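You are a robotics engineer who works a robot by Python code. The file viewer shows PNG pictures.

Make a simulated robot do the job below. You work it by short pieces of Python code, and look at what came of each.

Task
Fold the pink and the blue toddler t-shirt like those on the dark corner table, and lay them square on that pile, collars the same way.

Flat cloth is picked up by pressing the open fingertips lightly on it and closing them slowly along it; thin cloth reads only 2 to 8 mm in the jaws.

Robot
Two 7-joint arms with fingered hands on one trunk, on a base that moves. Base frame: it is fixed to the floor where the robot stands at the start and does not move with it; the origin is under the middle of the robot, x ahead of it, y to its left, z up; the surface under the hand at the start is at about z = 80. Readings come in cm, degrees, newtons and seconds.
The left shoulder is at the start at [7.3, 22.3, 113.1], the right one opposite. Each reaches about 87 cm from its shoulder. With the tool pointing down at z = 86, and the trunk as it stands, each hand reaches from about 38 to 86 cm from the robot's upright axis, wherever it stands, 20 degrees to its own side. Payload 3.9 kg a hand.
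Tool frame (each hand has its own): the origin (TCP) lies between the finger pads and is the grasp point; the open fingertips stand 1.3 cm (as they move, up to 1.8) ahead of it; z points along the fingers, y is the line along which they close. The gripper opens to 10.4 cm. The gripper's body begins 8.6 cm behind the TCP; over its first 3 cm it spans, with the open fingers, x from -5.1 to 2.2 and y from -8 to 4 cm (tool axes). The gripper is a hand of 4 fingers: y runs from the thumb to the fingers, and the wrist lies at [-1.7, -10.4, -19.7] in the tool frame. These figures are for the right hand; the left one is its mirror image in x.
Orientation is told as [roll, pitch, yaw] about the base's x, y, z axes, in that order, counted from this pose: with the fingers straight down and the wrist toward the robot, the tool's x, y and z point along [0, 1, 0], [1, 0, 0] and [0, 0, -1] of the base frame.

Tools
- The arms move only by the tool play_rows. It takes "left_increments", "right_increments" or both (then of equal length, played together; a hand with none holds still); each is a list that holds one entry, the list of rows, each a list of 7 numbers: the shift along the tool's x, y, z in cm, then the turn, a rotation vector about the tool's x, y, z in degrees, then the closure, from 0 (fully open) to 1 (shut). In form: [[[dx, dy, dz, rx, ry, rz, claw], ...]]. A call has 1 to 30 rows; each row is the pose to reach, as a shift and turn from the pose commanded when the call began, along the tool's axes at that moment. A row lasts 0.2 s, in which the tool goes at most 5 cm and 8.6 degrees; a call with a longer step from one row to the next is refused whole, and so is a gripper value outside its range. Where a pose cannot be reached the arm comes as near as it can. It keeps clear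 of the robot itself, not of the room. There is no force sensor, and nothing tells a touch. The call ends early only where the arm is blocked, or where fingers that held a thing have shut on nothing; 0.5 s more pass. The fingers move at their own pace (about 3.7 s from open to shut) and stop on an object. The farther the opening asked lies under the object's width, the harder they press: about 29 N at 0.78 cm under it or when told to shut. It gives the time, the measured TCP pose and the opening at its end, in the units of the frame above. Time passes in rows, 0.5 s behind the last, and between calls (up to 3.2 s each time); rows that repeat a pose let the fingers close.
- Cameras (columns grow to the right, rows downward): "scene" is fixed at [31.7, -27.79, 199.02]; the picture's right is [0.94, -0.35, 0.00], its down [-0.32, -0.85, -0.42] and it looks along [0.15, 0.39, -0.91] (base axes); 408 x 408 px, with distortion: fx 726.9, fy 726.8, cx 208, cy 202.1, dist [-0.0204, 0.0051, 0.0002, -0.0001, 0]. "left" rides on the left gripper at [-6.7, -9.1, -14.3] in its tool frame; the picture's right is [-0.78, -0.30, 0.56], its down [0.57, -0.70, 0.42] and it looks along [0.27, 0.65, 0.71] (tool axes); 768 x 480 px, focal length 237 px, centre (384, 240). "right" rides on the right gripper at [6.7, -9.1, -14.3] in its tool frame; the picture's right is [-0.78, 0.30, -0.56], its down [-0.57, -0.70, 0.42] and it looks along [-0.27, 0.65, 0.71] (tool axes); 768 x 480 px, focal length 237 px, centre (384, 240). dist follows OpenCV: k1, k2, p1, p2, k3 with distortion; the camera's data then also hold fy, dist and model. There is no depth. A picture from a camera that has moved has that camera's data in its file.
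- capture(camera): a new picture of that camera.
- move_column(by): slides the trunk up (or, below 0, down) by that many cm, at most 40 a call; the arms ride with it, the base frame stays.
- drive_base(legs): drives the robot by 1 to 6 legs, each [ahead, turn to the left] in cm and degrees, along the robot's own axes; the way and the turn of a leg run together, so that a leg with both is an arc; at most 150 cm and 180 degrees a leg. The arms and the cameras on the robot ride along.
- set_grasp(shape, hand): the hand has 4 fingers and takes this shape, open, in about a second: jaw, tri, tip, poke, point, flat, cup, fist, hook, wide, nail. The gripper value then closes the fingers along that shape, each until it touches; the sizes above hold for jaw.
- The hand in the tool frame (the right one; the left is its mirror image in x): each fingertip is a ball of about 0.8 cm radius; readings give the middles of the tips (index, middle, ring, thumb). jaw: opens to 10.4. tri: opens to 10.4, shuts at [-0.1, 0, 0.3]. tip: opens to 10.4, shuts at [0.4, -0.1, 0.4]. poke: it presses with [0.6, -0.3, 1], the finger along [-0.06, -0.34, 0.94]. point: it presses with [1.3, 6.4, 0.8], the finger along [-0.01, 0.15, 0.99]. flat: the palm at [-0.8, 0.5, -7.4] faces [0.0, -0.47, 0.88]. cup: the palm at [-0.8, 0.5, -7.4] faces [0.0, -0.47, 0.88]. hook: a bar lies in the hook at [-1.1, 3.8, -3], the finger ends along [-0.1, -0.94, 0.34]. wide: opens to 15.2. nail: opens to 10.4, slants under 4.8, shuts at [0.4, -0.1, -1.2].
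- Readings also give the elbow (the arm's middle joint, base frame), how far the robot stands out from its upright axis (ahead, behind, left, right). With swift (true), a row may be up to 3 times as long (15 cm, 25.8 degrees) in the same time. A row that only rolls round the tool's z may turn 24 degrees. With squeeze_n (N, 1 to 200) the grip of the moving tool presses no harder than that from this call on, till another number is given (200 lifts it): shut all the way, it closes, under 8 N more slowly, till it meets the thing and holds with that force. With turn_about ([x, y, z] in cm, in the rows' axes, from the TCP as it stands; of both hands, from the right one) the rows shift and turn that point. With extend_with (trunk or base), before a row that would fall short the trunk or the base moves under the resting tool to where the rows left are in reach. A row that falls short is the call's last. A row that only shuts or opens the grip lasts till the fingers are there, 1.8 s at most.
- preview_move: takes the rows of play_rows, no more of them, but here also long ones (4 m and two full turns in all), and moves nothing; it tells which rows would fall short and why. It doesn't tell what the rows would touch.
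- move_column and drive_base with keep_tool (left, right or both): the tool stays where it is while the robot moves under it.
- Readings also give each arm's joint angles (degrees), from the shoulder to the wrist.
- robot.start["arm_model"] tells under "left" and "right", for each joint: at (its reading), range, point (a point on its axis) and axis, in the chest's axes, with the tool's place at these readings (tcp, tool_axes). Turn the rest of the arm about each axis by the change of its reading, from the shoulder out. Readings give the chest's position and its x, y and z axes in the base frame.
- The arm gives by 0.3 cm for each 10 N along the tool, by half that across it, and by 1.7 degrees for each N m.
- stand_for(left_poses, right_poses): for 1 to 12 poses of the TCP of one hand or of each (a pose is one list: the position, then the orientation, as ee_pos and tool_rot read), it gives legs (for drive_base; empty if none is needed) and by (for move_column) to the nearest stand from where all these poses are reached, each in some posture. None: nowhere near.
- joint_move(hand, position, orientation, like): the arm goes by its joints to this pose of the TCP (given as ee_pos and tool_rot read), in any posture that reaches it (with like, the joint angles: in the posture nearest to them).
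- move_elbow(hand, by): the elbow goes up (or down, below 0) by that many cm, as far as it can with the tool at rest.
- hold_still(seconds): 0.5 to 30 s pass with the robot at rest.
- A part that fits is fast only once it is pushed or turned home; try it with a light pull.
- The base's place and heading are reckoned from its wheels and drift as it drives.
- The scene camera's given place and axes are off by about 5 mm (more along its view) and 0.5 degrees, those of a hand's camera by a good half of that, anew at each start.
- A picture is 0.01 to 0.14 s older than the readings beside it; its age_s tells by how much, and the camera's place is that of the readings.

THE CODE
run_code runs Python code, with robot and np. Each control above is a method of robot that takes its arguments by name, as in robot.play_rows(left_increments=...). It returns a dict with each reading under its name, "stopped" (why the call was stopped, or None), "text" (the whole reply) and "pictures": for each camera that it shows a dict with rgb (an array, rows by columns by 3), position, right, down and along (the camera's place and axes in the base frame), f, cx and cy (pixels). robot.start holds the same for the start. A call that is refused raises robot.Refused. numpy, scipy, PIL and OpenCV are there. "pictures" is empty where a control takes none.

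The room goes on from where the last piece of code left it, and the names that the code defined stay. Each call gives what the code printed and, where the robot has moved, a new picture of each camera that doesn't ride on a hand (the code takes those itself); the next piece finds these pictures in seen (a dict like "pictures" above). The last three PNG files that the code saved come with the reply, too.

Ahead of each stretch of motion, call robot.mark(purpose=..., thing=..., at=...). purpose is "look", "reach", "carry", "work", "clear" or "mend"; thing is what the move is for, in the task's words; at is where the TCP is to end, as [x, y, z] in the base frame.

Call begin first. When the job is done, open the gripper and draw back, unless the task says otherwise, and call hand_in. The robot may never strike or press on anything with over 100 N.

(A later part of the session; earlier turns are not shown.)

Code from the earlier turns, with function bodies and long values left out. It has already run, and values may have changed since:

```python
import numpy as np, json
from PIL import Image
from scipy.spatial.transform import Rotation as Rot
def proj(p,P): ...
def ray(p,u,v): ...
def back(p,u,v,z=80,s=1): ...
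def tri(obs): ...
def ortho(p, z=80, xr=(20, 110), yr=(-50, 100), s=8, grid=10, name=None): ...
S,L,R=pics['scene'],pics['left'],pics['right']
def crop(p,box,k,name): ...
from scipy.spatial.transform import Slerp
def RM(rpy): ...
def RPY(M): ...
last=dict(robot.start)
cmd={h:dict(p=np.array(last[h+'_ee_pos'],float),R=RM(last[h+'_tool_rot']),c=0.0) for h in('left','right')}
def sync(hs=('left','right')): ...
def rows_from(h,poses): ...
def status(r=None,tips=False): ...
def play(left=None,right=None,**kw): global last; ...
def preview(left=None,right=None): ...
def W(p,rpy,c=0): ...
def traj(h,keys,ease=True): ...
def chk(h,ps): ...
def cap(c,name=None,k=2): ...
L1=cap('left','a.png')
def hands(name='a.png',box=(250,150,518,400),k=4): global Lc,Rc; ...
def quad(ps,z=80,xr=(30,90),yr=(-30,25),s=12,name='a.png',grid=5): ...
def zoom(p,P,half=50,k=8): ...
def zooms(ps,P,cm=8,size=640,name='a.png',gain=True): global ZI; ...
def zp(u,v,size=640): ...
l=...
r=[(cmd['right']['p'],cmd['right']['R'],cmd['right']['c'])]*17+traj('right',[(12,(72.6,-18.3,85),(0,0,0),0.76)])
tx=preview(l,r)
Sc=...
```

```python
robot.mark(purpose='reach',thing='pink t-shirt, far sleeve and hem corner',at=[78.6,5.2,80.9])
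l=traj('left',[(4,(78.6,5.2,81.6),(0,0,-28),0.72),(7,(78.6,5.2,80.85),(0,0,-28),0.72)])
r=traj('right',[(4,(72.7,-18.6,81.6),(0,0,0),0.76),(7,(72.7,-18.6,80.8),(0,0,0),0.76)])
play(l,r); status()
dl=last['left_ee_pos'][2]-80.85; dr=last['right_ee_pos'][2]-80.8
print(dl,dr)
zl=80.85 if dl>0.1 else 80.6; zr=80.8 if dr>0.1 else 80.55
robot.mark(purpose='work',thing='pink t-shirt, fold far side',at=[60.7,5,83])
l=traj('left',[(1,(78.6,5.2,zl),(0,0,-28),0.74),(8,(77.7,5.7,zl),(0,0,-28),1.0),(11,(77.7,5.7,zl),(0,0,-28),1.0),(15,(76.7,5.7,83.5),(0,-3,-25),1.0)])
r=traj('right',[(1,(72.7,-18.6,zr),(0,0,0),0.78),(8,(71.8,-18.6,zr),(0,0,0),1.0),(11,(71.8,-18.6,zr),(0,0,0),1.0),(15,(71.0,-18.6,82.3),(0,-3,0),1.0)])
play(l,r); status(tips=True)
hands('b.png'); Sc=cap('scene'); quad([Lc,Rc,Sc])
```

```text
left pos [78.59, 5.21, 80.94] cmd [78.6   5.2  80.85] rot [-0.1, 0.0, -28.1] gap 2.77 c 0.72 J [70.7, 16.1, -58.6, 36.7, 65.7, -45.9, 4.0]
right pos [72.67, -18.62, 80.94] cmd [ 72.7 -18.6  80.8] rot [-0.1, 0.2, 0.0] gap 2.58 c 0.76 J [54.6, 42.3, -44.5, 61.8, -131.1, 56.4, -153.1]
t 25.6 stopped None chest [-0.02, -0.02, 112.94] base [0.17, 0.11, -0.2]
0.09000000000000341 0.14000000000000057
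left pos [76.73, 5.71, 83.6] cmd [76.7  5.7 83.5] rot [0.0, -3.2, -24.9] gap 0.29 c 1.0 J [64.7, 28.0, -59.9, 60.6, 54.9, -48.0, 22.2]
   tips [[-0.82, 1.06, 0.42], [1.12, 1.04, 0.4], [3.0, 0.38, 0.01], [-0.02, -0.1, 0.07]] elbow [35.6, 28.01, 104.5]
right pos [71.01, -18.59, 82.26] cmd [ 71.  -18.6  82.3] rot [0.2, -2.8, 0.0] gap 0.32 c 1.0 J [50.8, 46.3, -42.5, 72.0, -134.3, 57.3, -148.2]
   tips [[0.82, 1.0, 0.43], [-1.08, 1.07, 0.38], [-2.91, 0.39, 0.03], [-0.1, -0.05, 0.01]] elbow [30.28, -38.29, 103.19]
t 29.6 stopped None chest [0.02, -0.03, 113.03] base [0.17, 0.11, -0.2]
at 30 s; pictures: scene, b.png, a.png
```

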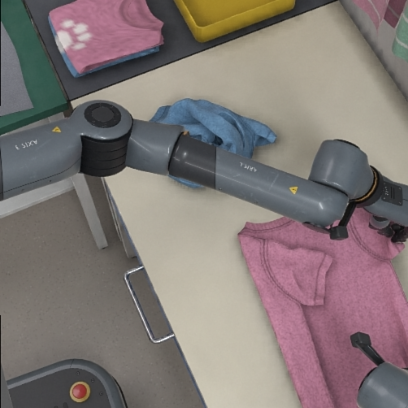

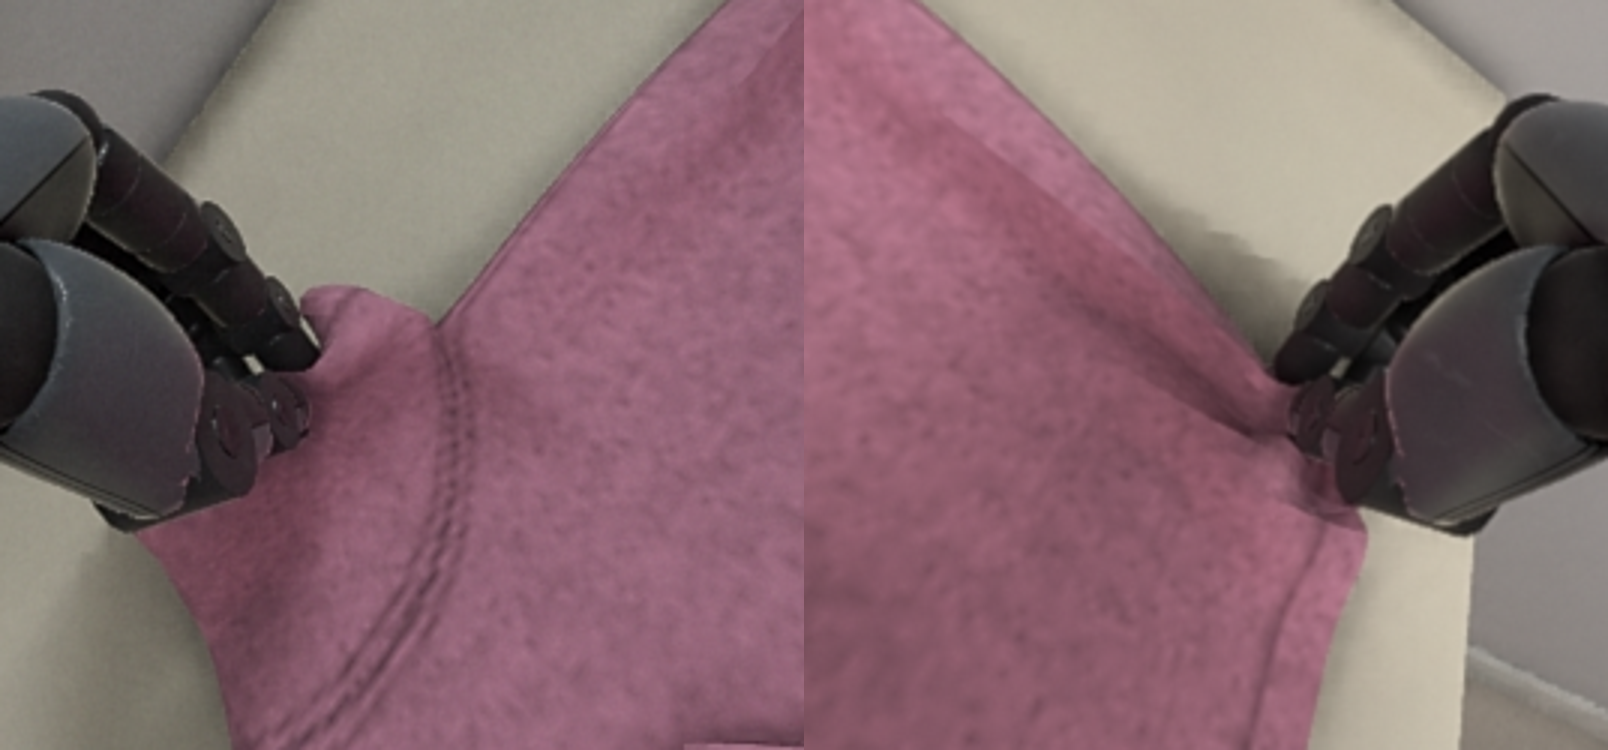

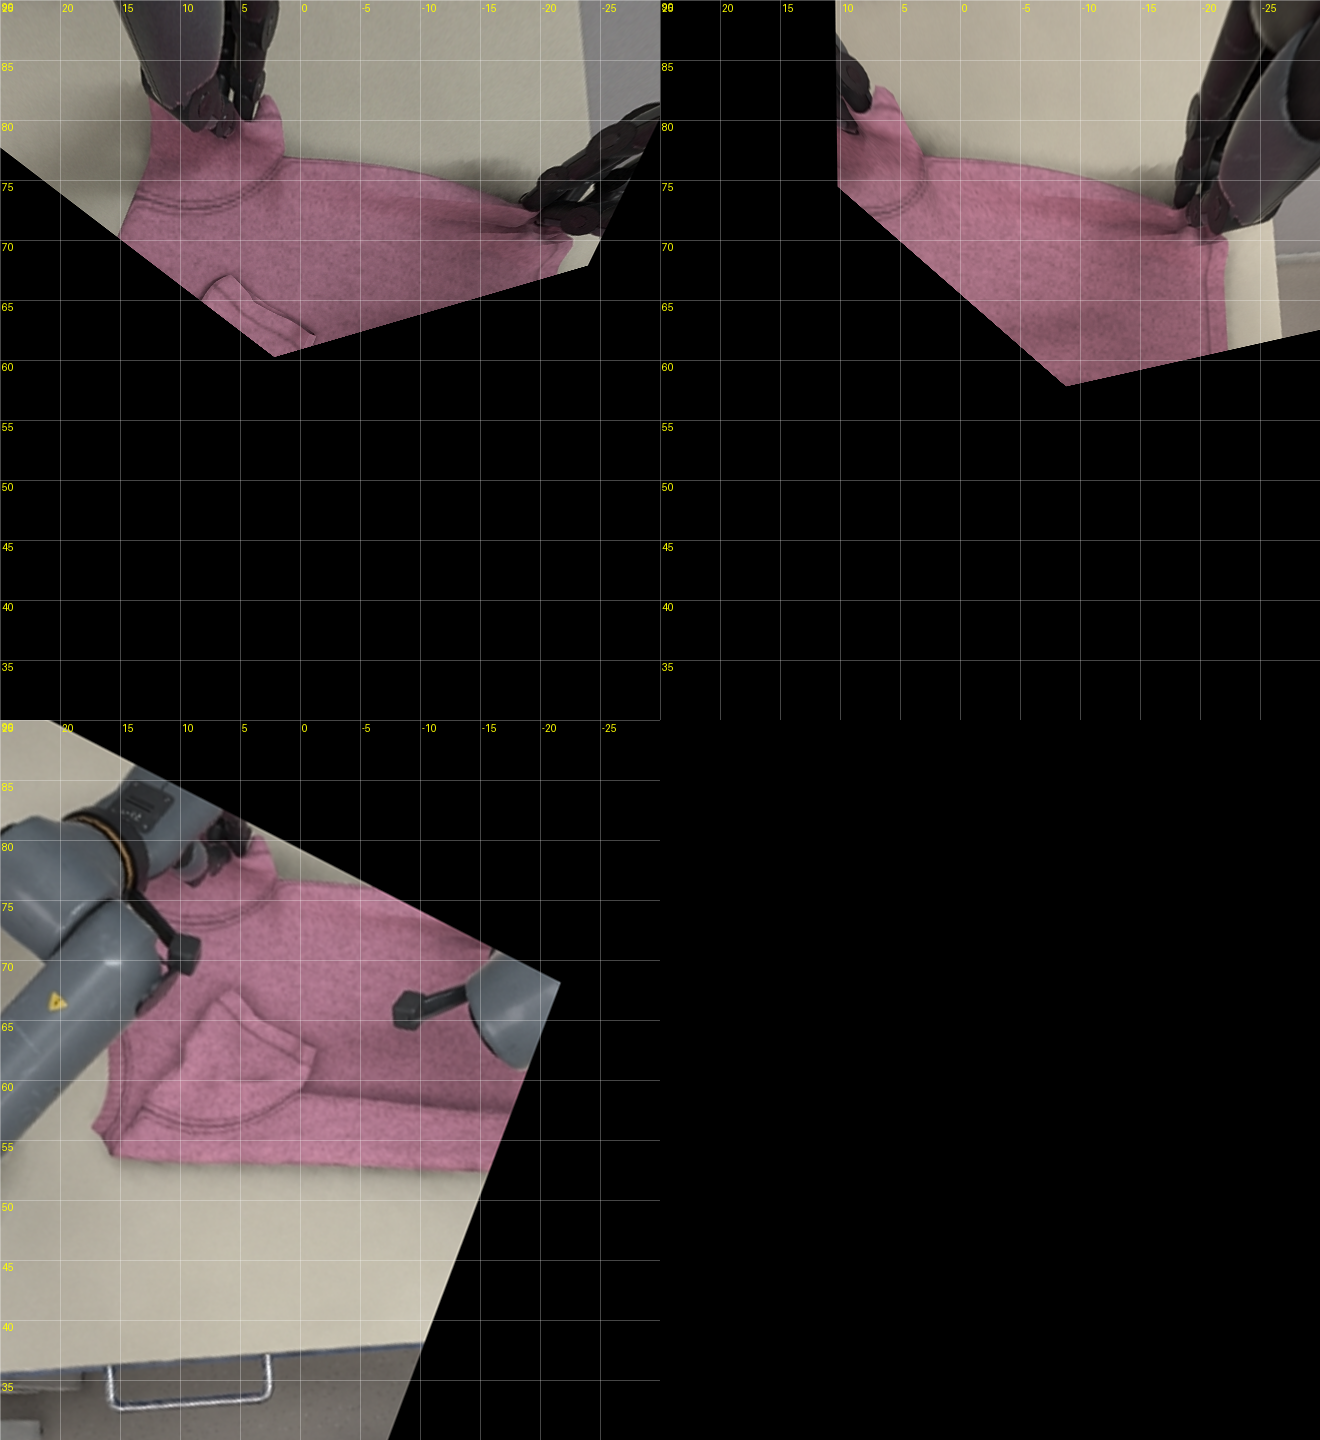

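```python
l=traj('left',[(4,(74.5,5.5,86.2),(0,-9,-18),1),(8,(70,5.3,87.3),(0,-18,-7),1),(12,(65.2,5.2,85.6),(0,-29,4),1),(16,(63.4,5.2,83.1),(0,-35,10),1)])
r=traj('right',[(4,(70.3,-18.7,83.1),(0,-9,0),1),(8,(68.9,-18.8,83.5),(0,-18,0),1),(12,(67.4,-18.8,83.1),(0,-29,0),1),(16,(66.8,-18.8,82.4),(0,-35,0),1)])
print(chk('left',l),chk('right',r)); tx=preview(l,r); print(tx)
if 'every row' in tx:
    play(l,r); status(tips=True)
    hands('b.png'); Sc=cap('scene','c.png',3); quad([Lc,Rc,Sc])
```

```text
(np.float64(1.44), np.float64(4.26)) (np.float64(0.44), np.float64(3.02))
right hand would fall short: row 12, 13, 14, 15, 16 (row 12: joint 5 at its end (1 is at the shoulder); short by 0.4 cm and 3.0 degrees; another posture of the arm reaches the last pose; with extend_with the robot looks for a place from which the rows are in reach)
left fingertips at the last pose, as now bent (base frame): [[64.6, 4.6, 83.4], [64.2, 6.5, 83.4], [63.2, 8.2, 83.4], [63.3, 5.2, 83.1]]
right fingertips at the last pose, as now bent (base frame): [[67.8, -18.0, 82.7], [67.9, -19.9, 82.7], [67.1, -21.8, 82.6], [66.7, -18.9, 82.4]]
at 30 s; pictures: scene
```

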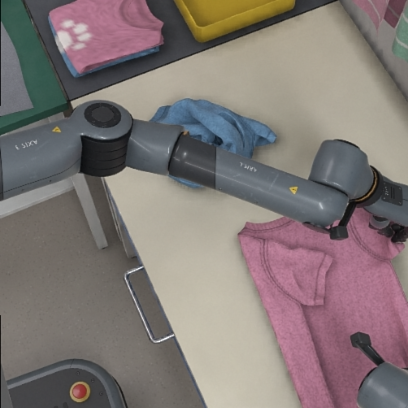

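```python
for pt,yw,ro in ((-30,0,-8),(-28,8,0),(-26,0,0),(-24,0,0)):
    r=traj('right',[(4,(70.3,-18.7,83.1),(ro*.2,pt*.25,yw*.2),1),(8,(68.9,-18.8,83.5),(ro*.5,pt*.5,yw*.5),1),(12,(67.4,-18.8,83.1),(ro*.8,pt*.8,yw*.8),1),(16,(66.8,-18.8,82.4),(ro,pt,yw),1)])
    tx=preview(l,r); print(pt,yw,ro,tx.split('\n')[0])
    if 'every row' in tx and yw==0 and ro==0:
        play(l,r); status(tips=True)
        hands('b.png'); Sc=cap('scene','c.png',3); quad([Lc,Rc,Sc]); break
```

```text
-30 0 -8 every row is in reach
-28 8 0 every row is in reach
-26 0 0 every row is in reach
left pos [63.38, 5.18, 83.14] cmd [63.4  5.2 83.1] rot [0.2, -35.0, 9.8] gap 0.29 c 1.0 J [36.3, 31.8, -65.2, 97.1, -27.1, -75.0, 91.9]
   tips [[-0.81, 1.02, 0.42], [1.12, 1.04, 0.4], [3.0, 0.38, 0.01], [-0.02, -0.1, 0.07]] elbow [26.2, 33.19, 93.41]
right pos [66.86, -18.86, 82.61] cmd [ 66.8 -18.8  82.4] rot [0.0, -24.9, -0.1] gap 0.32 c 1.0 J [53.4, 64.3, -63.9, 100.6, -163.4, 46.9, -102.4]
   tips [[0.82, 1.0, 0.43], [-1.08, 1.07, 0.38], [-2.91, 0.39, 0.03], [-0.1, -0.05, 0.01]] elbow [26.79, -44.09, 108.21]
t 33.3 stopped None chest [0.02, -0.01, 112.96] base [0.17, 0.11, -0.2]
at 33 s; pictures: scene, b.png, c.png, a.png
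```

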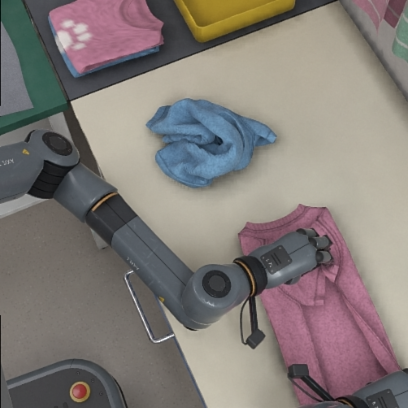

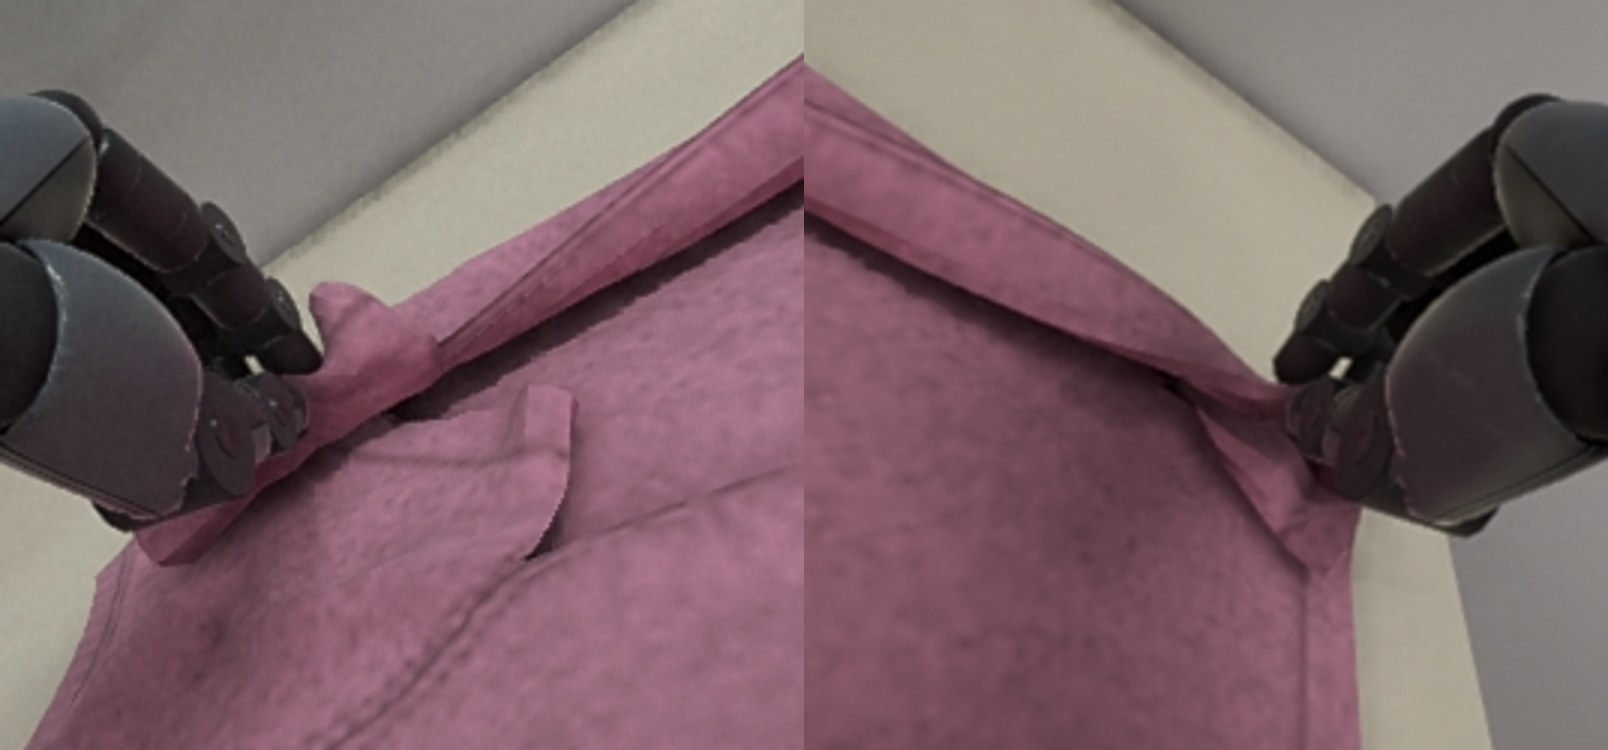

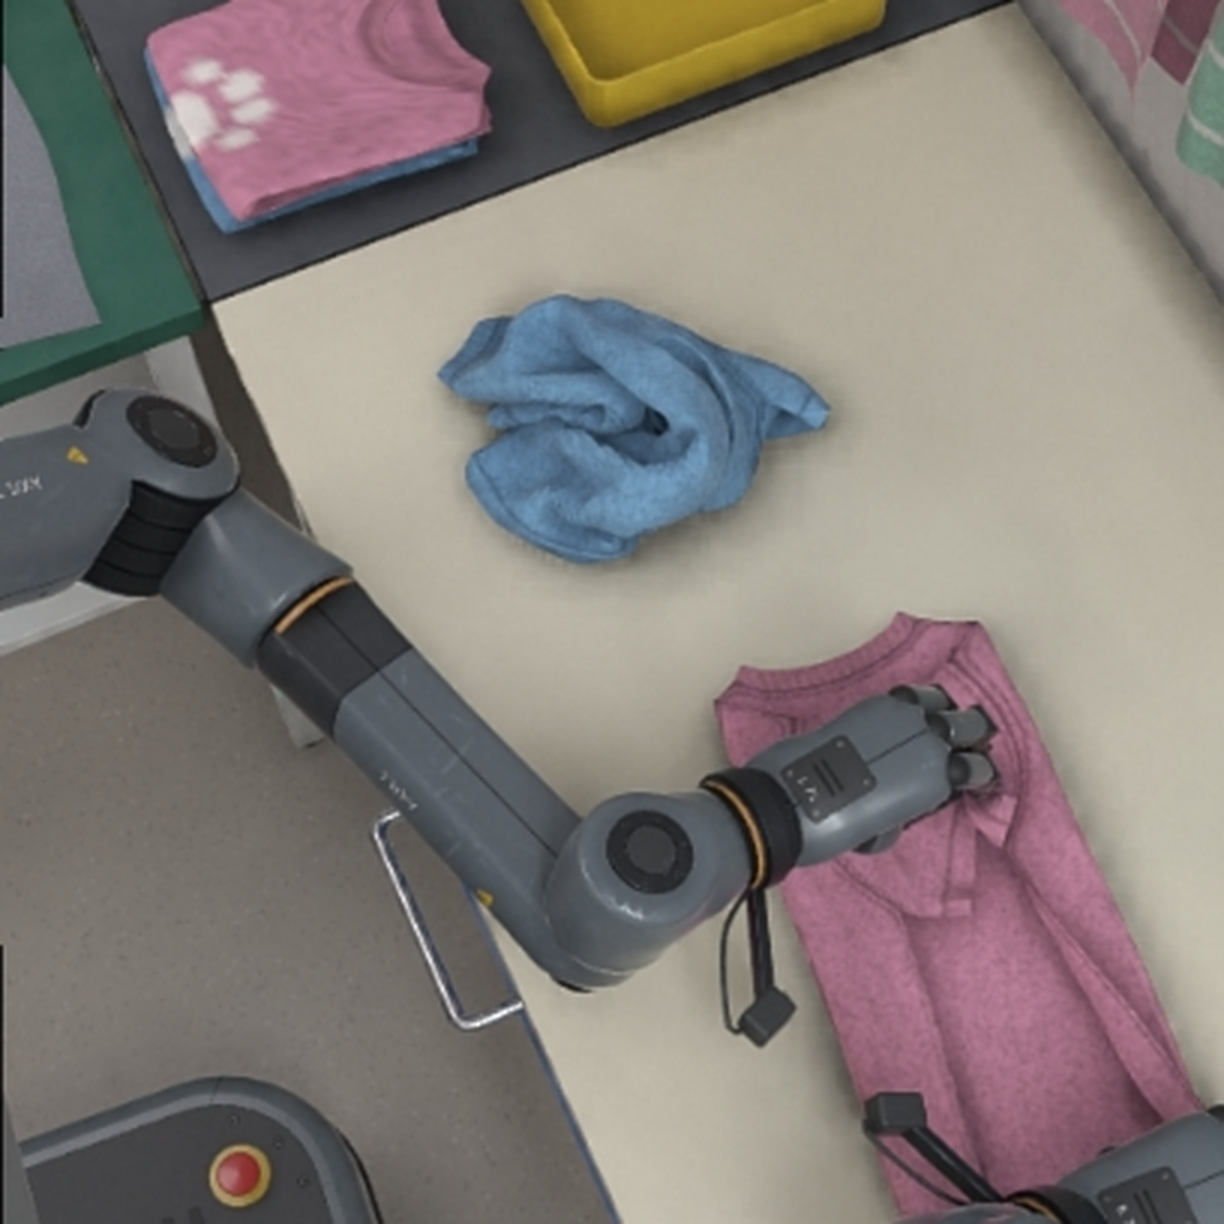

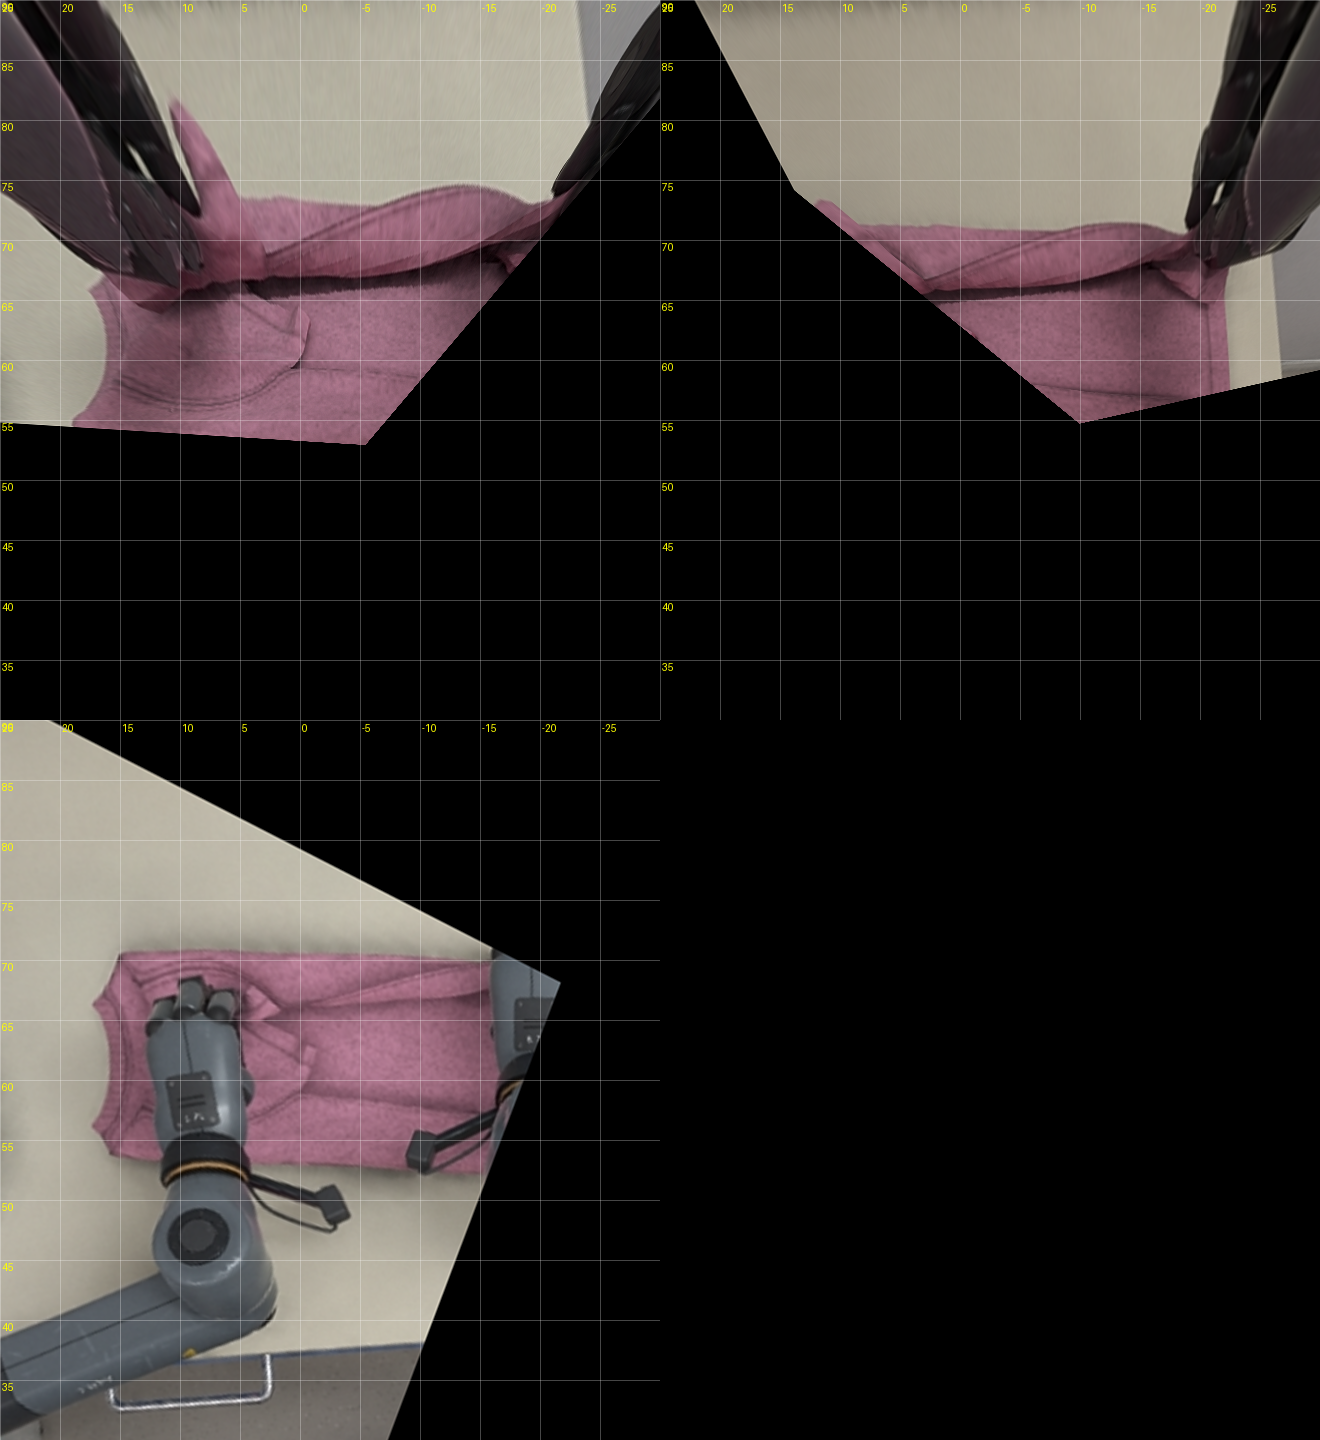

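```python
def yf(c): return 0.85+5.1*(1-c)
def FK_(row,f,rpy,c):   # key given by the middle of the finger tips
    return (row,np.array(f,float)-RM(rpy)@np.array([0,yf(c),0.4]),rpy,c)
def TK_(row,f,rpy,c):   # key given by the thumb tip
    return (row,np.array(f,float)-RM(rpy)@np.array([0,-yf(c),0.3]),rpy,c)
l=traj('left',[FK_(4,(65.8,5.5,83.3),(0,-27,10),0.72),FK_(9,(64.7,5.3,82.4),(0,0,10),0.7),FK_(14,(59.8,4.2,82.2),(0,8,10),0.7),FK_(19,(54.8,3.2,82.4),(0,8,8),0.7),FK_(24,(52,3,88),(0,5,-8),0.7)])
r=traj('right',[FK_(4,(68.9,-18.8,82.8),(0,-18,0),0.78),FK_(9,(67.8,-18.8,82.0),(0,2,0),0.76),FK_(14,(65,-18.8,81.8),(0,8,0),0.76),FK_(19,(62,-18.8,81.9),(0,8,2),0.76),FK_(24,(61,-20,87.5),(0,5,18),0.72)])
robot.mark(purpose='clear',thing='pink t-shirt, far side',at=list(l[-1][0]))
print(chk('left',l),chk('right',r)); tx=preview(l,r); print(tx)
if 'every row' in tx:
    play(l,r); status(tips=True)
    hands('b.png'); Sc=cap('scene','c.png',3); quad([Lc,Rc,Sc])
```

```text
(np.float64(1.74), np.float64(6.71)) (np.float64(1.73), np.float64(4.84))
every row is in reach
left fingertips at the last pose, as now bent (base frame): [[50.5, 2.4, 88.1], [50.8, 4.3, 88.1], [50.5, 6.3, 88.6], [49.6, 3.4, 88.6]]
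right fingertips at the last pose, as now bent (base frame): [[59.7, -19.7, 87.9], [60.4, -21.5, 87.9], [60.3, -23.5, 88.3], [59.0, -20.9, 88.4]]
left pos [49.66, 3.31, 88.57] cmd [49.69  3.33 88.61] rot [0.0, 4.8, -8.0] gap 3.08 c 0.7 J [36.1, 33.6, -47.5, 125.8, 24.9, -98.8, 60.2]
   tips [[-0.9, 2.3, 0.44], [1.11, 2.25, 0.35], [3.07, 2.25, 0.04], [0.0, -2.43, 0.26]] elbow [26.5, 34.41, 94.4]
right pos [59.04, -20.79, 88.36] cmd [ 58.87 -20.69  88.1 ] rot [0.6, 6.0, 18.1] gap 2.75 c 0.72 J [62.0, 74.9, -64.3, 94.9, -98.9, 53.2, -161.4]
   tips [[0.89, 2.17, 0.4], [-1.04, 2.23, 0.39], [-3.09, 2.24, -0.06], [0.01, -2.32, 0.28]] elbow [25.09, -46.09, 114.01]
t 38.8 stopped None chest [0.03, -0.03, 112.98] base [0.17, 0.11, -0.2]
at 39 s; pictures: scene, b.png, c.png, a.png
```

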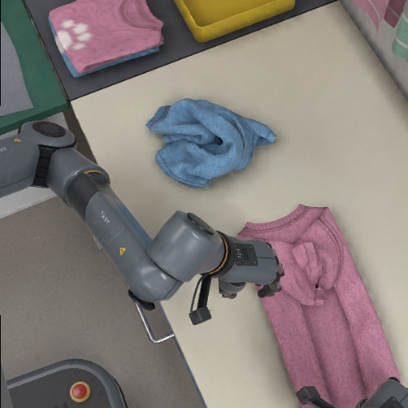

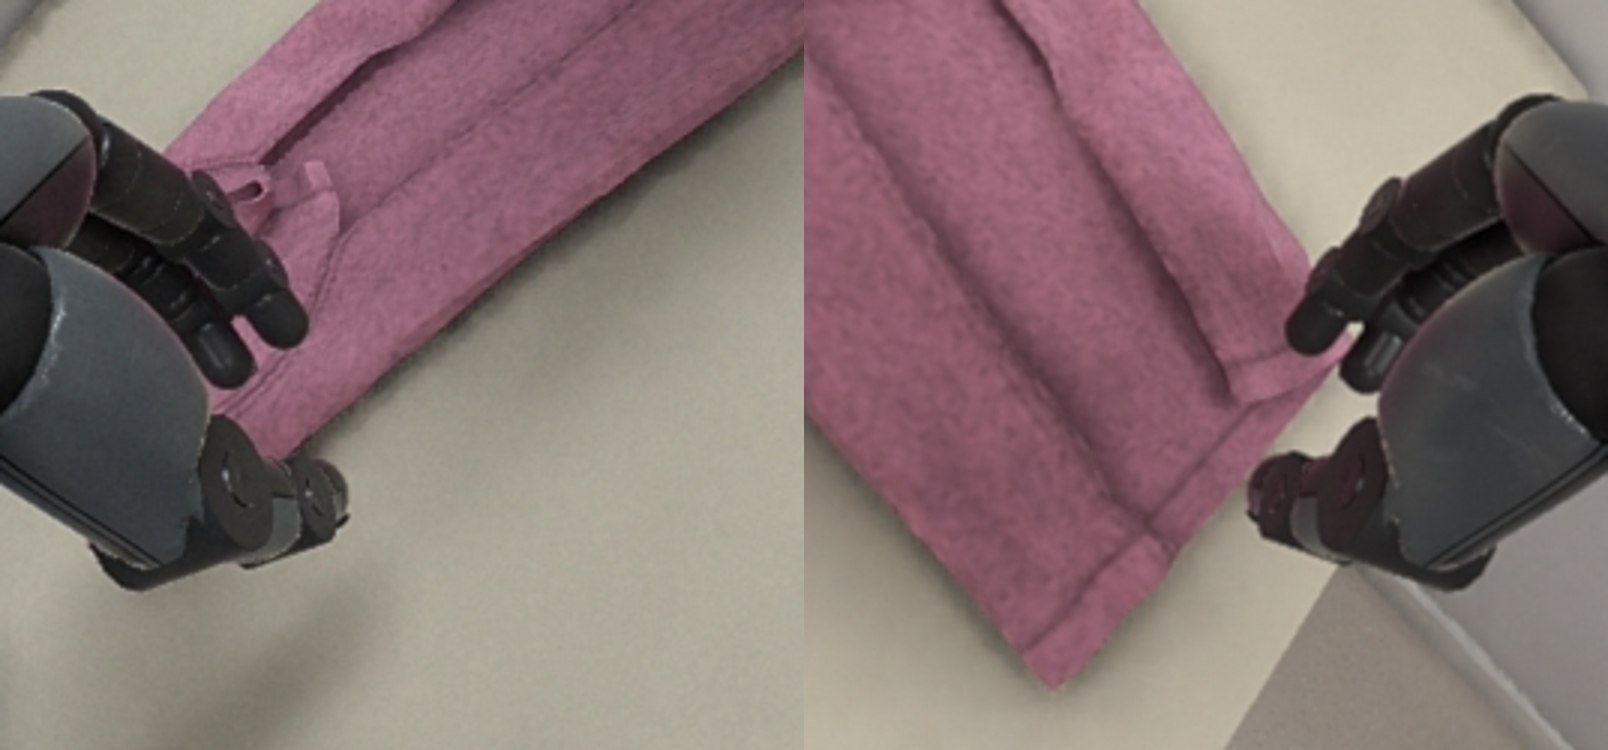

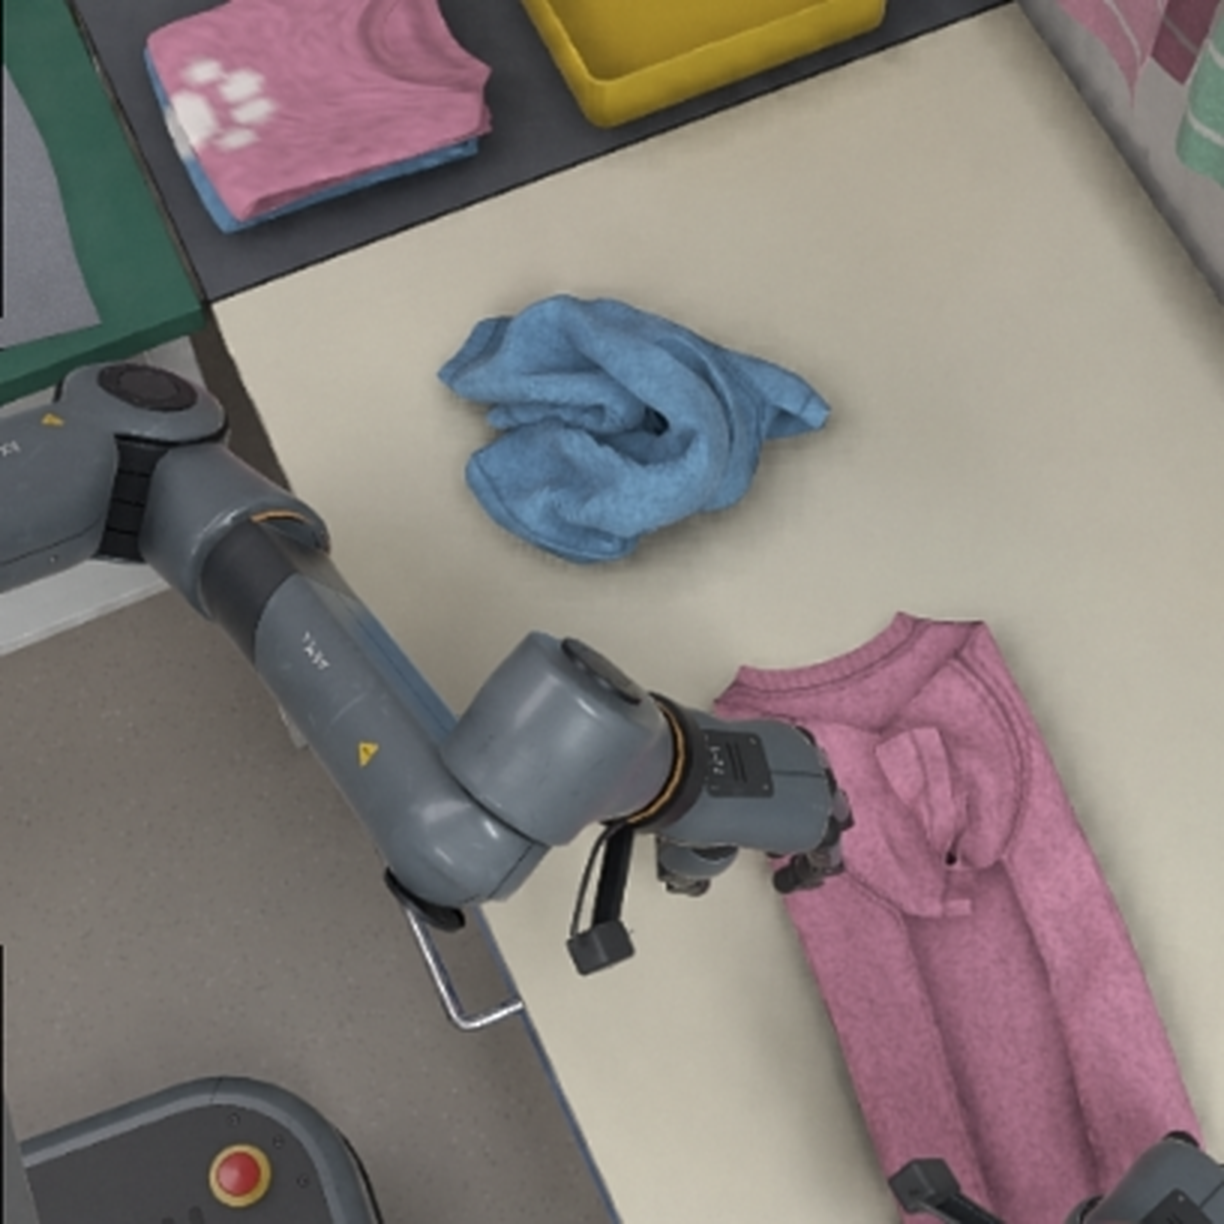

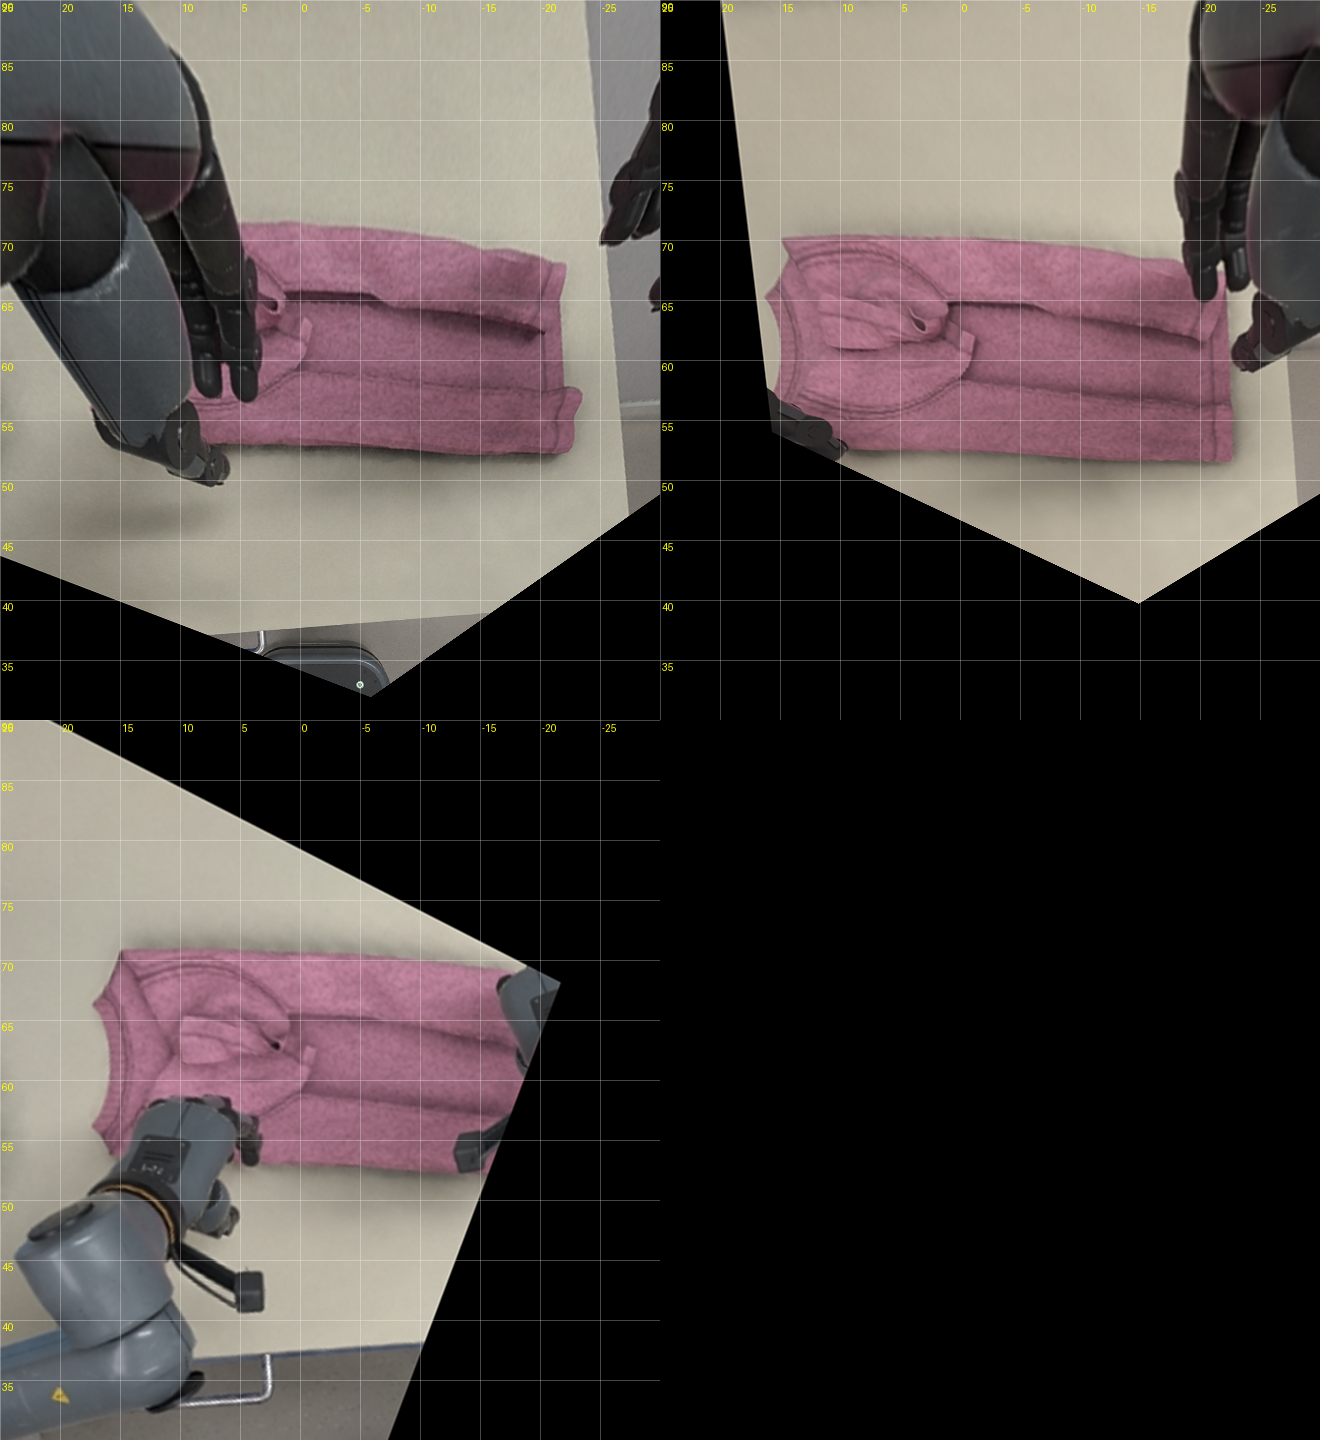

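```python
zooms([Lc,Rc,Sc],(63,6,81),cm=8)
ZI0=ZI
print(tri([(S,240/3,1175/3),(L1,1028/2,957/2)]))
```

```text
(array([13.29524202, 14.67299509, 14.29302599]), [np.float64(0.42), np.float64(0.42)])
at 39 s; pictures: a.png
```

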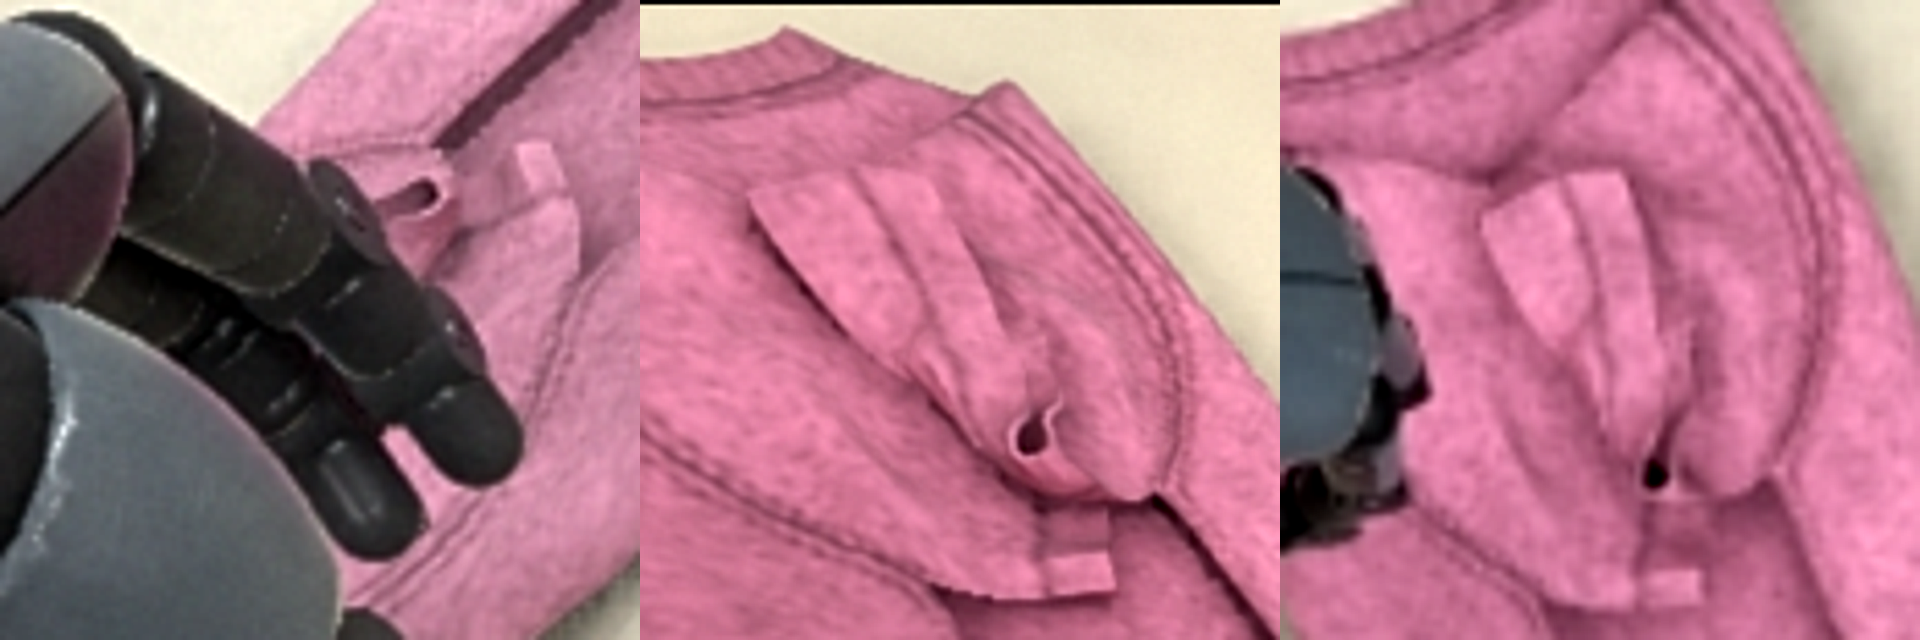

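```python
for nm,o in {'cuffcorner':[zp(928,167),zp(1620,172)],'foldcorner':[zp(750,190),zp(1482,212)],'hole':[zp(1030,437),zp(1656,473),zp(422,195)],'pit':[zp(1155,495),zp(1780,470),zp(437,150)],'cuff mid':[zp(1005,335),zp(1660,335)],'shoulder':[zp(962,115),zp(1660,10)]}.items():
    print(nm,tri(o))
AM=robot.start['arm_model']
def fk(h,q,full=False):
    m=AM[h]; Rm=np.eye(3); t=np.zeros(3); pts=[];axs=[]
    for i in range(7):
        a=np.array(m['axis'][i]); a=a/np.linalg.norm(a); p=np.array(m['point'][i])
        pts.append(Rm@p+t); axs.append(Rm@a)
        th=np.radians(q[i]-m['at'][i]); K=np.array([[0,-a[2],a[1]],[a[2],0,-a[0]],[-a[1],a[0],0]])
        Q=np.eye(3)+np.sin(th)*K+(1-np.cos(th))*K@K
        t=t+Rm@(p-Q@p); Rm=Rm@Q
    P=Rm@np.array(m['tcp'])+t; M=Rm@np.array(m['tool_axes']).T
    return (P,M,np.array(pts),np.array(axs)) if full else (P,M)
for h in('left','right'):
    P,M=fk(h,last[h+'_joint angles']); print(P+np.array(last['chest position']),RPY(M),last[h+'_ee_pos'],last[h+'_tool_rot'])
def toChest(p,M,base):
    x,y,hd,z=base; Rz=Rot.from_euler('z',hd,degrees=True).as_matrix()
    return Rz.T@(np.array(p,float)-np.array([x,y,z])),Rz.T@M
def ik(h,p,M,q0,base=(0,0,0,113),it=60,mid=0.0):
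    p,M=toChest(p,M,base); rg=np.array(AM[h]['range']); q=np.array(q0,float)
    for k in range(it):
        P,N,pts,axs=fk(h,q,True)
        U,_,Vt=np.linalg.svd(M@N.T); 
        e=np.r_[p-P,20*Rot.from_matrix(U@Vt).as_rotvec()]
        if np.linalg.norm(e)<0.03 and (mid==0 or k>25): break
        J=np.vstack([np.cross(axs,P-pts).T,20*axs.T])
        n=np.linalg.norm(e); e=e*min(1,8/max(n,1e-9))
        w=np.ones(7)
        for _ in range(2):
            Jw=J*w; Ji=Jw.T@np.linalg.inv(Jw@Jw.T+0.5*np.eye(6)); dq=np.degrees(w*(Ji@e))
            hit=((q+dq>rg[:,1]-1)&(dq>0))|((q+dq<rg[:,0]+1)&(dq<0))
            if not hit.any(): break
            w[hit]=0.02
        if mid:
            u=(q-rg.mean(1))/(np.diff(rg,axis=1)[:,0]/2); g=-mid*u**7*10
            nv=np.linalg.svd(J)[2][-1]; dq+=nv*(nv@g)*(k<it-8)
        q=np.clip(q+dq,rg[:,0]+1,rg[:,1]-1)
    P,N=fk(h,q); U,_,Vt=np.linalg.svd(M@N.T)
    return q,np.linalg.norm(p-P),np.degrees(Rot.from_matrix(U@Vt).magnitude())
def margin(h,q):
    rg=np.array(AM[h]['range']); return np.minimum(q-rg[:,0],rg[:,1]-q).min()
def follow(h,poses,q0=None,bases=None,mid=1.0,verbose=True):
    q=np.array(q0 if q0 is not None else last[h+'_joint angles'],float); worst=0
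    for i,(p,M,c) in enumerate(poses):
        b=bases[i] if bases is not None else curbase()
        q,ep,er=ik(h,p,M,q,b,mid=mid); worst=max(worst,ep+er/5)
        if verbose: print(h,np.round(p,1),np.round(RPY(M)),'J',np.round(q),'err',round(ep,1),round(er,1),'elb z',round(fk(h,q,True)[2][3][2]+b[3]))
    return q,worst
def curbase():
    ax=np.array(last['chest axes']); c=last['chest position']
    return (c[0],c[1],np.degrees(np.arctan2(ax[0][1],ax[0][0])),c[2])
for nm,(u,v) in {'base front':(375,1224),'base corner':(310,1120),'base left':(225,1078),'base left2':(20,1140)}.items(): print(nm,back(S,u,v,z=13,s=3))
for nm,(u,v) in {'green leg':(310,742),'desk leg':(400,770)}.items(): print(nm,back(S,u,v,z=0,s=3))
```

```text
cuffcorner (array([64.54312132,  9.05645192, 82.23577019]), [np.float64(0.18), np.float64(0.18)])
foldcorner (array([61.05096816,  9.56775611, 81.33279978]), [np.float64(0.27), np.float64(0.27)])
hole (array([62.18576755,  1.71763483, 82.12960113]), [np.float64(0.37), np.float64(0.24), np.float64(0.27)])
pit (array([65.53616751,  1.31729205, 79.66702332]), [np.float64(0.53), np.float64(0.4), np.float64(0.17)])
cuff mid (array([63.87504289,  5.12747918, 81.24000063]), [np.float64(0.3), np.float64(0.3)])
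shoulder (array([67.96531484, 13.43130885, 80.10576213]), [np.float64(0.14), np.float64(0.14)])
[49.64970714  3.25918091 88.61908414] [-0.09465938  4.75924671 -7.99214124] [49.66, 3.31, 88.57] [0.0, 4.8, -8.0]
[ 59.02973513 -20.74414162  88.38801702] [ 0.66192533  5.92255626 18.07937517] [59.04, -20.79, 88.36] [0.6, 6.0, 18.1]
base front [22.56716521  6.72259783 13.        ]
base corner [20.06310242 16.86509495 13.        ]
base left [14.31405031 22.84088504 13.        ]
base left2 [-3.43439025 23.87489677 13.        ]
green leg [30.15663273 55.13073696  0.        ]
desk leg [37.48120183 49.26070677  0.        ]
at 39 s; pictures: none, as the robot has not moved
```

```python
print(back(S,0,655,z=0,s=3),back(S,220,565,z=0,s=3),back(S,205,312,z=79.7,s=3),back(S,0,385,z=79.7,s=3))
def dense(ps,n=4):
    out=[]
    for a,b in zip(ps[:-1],ps[1:]):
        sl=Slerp([0,1],Rot.from_matrix([a[1],b[1]]))
        for k in range(1,n+1): out.append((a[0]+(b[0]-a[0])*k/n,sl(k/n).as_matrix(),b[2]))
    return out
b0=(9,0,0,113)
seqR=[W((53.5,-20.5,90),(0,0,90)),W((53.5,-20.5,81),(0,0,90)),W((54,-3,97),(0,15,90)),W((54.5,13,83),(0,35,90)),W((54.5,13,81),(0,0,90)),W((54.5,10,106),(0,0,90))]
seqL=[W((66.5,-20.5,90),(0,0,-90)),W((66.5,-20.5,81),(0,0,-90)),W((67,-3,97),(0,-10,-90)),W((68,13,83),(0,-20,-90)),W((68,13,81),(0,0,-90)),W((68,10,106),(0,0,-90))]
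qR,_=follow('right',seqR,q0=[40,60,-30,110,50,-60,0],bases=[b0]*6)
qL,_=follow('left',seqL,bases=[b0]*6)
for b1 in [(15,18,60,113),(15,18,70,118)]:
    print(b1)
    follow('right',[W((45,45,108),(0,0,140)),W((38,60,103),(0,0,185)),W((54,61,85),(0,-25,185))],q0=qR,bases=[b1]*3)
    follow('left',[W((55,55,108),(0,0,-40)),W((37,73,103),(0,0,5)),W((53,74,85),(0,25,5))],q0=qL,bases=[b1]*3)
```

```text
[ 3.97110873 74.89855703  0.        ] [27.29948535 76.74126918  0.        ] [33.21042462 52.63267361 79.7       ] [19.54662947 52.00066155 79.7       ]
right [ 53.5 -20.5  90. ] [ 0.  0. 90.] J [ 21.  75. -18. 125. 107. -73. -46.] err 0.0 0.0 elb z 107
right [ 53.5 -20.5  81. ] [ 0.  0. 90.] J [ 17.  70. -27. 121.  98. -67. -52.] err 0.0 0.0 elb z 103
right [54. -3. 97.] [ 0. 15. 90.] J [ 65.  53. -50. 123.  93. -83. -10.] err 0.0 0.0 elb z 111
right [54.5 13.  83. ] [-0. 35. 90.] J [ 83.  13. -81.  86.  82. -80.  -1.] err 0.0 0.0 elb z 110
right [54.5 13.  81. ] [ 0.  0. 90.] J [ 64.  33. -75. 106.  74. -50.  -8.] err 0.0 0.0 elb z 104
right [ 54.5  10.  106. ] [ 0.  0. 90.] J [ 82.  43. -53. 112. 100. -70.  -4.] err 0.0 0.0 elb z 116
left [ 66.5 -20.5  90. ] [  0.   0. -90.] J [ 75.   8. -55.  65.  82. -67. -28.] err 0.0 0.0 elb z 107
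left [ 66.5 -20.5  81. ] [  0.   0. -90.] J [ 70.   4. -60.  57.  82. -59. -34.] err 0.0 0.0 elb z 104
left [67. -3. 97.] [ -0. -10. -90.] J [ 62.  39. -42.  93.  98. -70. -34.] err 0.0 0.0 elb z 106
left [68. 13. 83.] [  0. -20. -90.] J [ 39.  45. -30.  83. 109. -73. -68.] err 0.0 0.0 elb z 99
left [68. 13. 81.] [  0.   0. -90.] J [ 47.  47. -44.  88.  94. -72. -54.] err 0.0 0.0 elb z 102
left [ 68.  10. 106.] [  0.   0. -90.] J [ 71.  53. -40.  90. 109. -87. -37.] err 0.0 0.0 elb z 114
(15, 18, 60, 113)
right [ 45.  45. 108.] [  0.   0. 140.] J [ 49.  91. -15. 138. 127. -69. -14.] err 0.0 0.0 elb z 118
right [ 38.  60. 103.] [   0.    0. -175.] J [ 75.  44. -47. 100. 119. -89. -51.] err 0.0 0.0 elb z 113
right [54. 61. 85.] [   0.  -25. -175.] J [  61.   36.  -46.   51.  126. -103.  -97.] err 0.0 0.0 elb z 105
left [ 55.  55. 108.] [  0.   0. -40.] J [ 89.  24. -51.  81. 103. -78. -25.] err 0.0 0.0 elb z 117
left [ 37.  73. 103.] [0. 0. 5.] J [ 69.  64. -50. 110.  90. -66.   6.] err 0.0 0.0 elb z 115
left [53. 74. 85.] [-0. 25.  5.] J [ 88.  -1. -73.  20.  91. -72. -19.] err 0.1 0.3 elb z 111
(15, 18, 70, 118)
right [ 45.  45. 108.] [  0.   0. 140.] J [-54. 100.  75. 143. 129. -58. -23.] err 0.0 0.0 elb z 126
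right [ 38.  60. 103.] [   0.    0. -175.] J [-65. 146.  76. 104. 153. -59. -76.] err 2.1 6.0 elb z 133
right [54. 61. 85.] [   0.  -25. -175.] J [ -65.  146.   51.   94.  163.  -53. -112.] err 8.6 31.4 elb z 132
left [ 55.  55. 108.] [  0.   0. -40.] J [ 91.   9. -54.  69. 102. -75. -33.] err 0.0 0.0 elb z 120
left [ 37.  73. 103.] [0. 0. 5.] J [ 73.  48. -59. 101.  86. -62.   2.] err 0.0 0.0 elb z 117
left [53. 74. 85.] [-0. 25.  5.] J [ 74.  -5. -41.  28.  45. -71. -12.] err 10.5 15.2 elb z 111
at 39 s; pictures: none, as the robot has not moved
```

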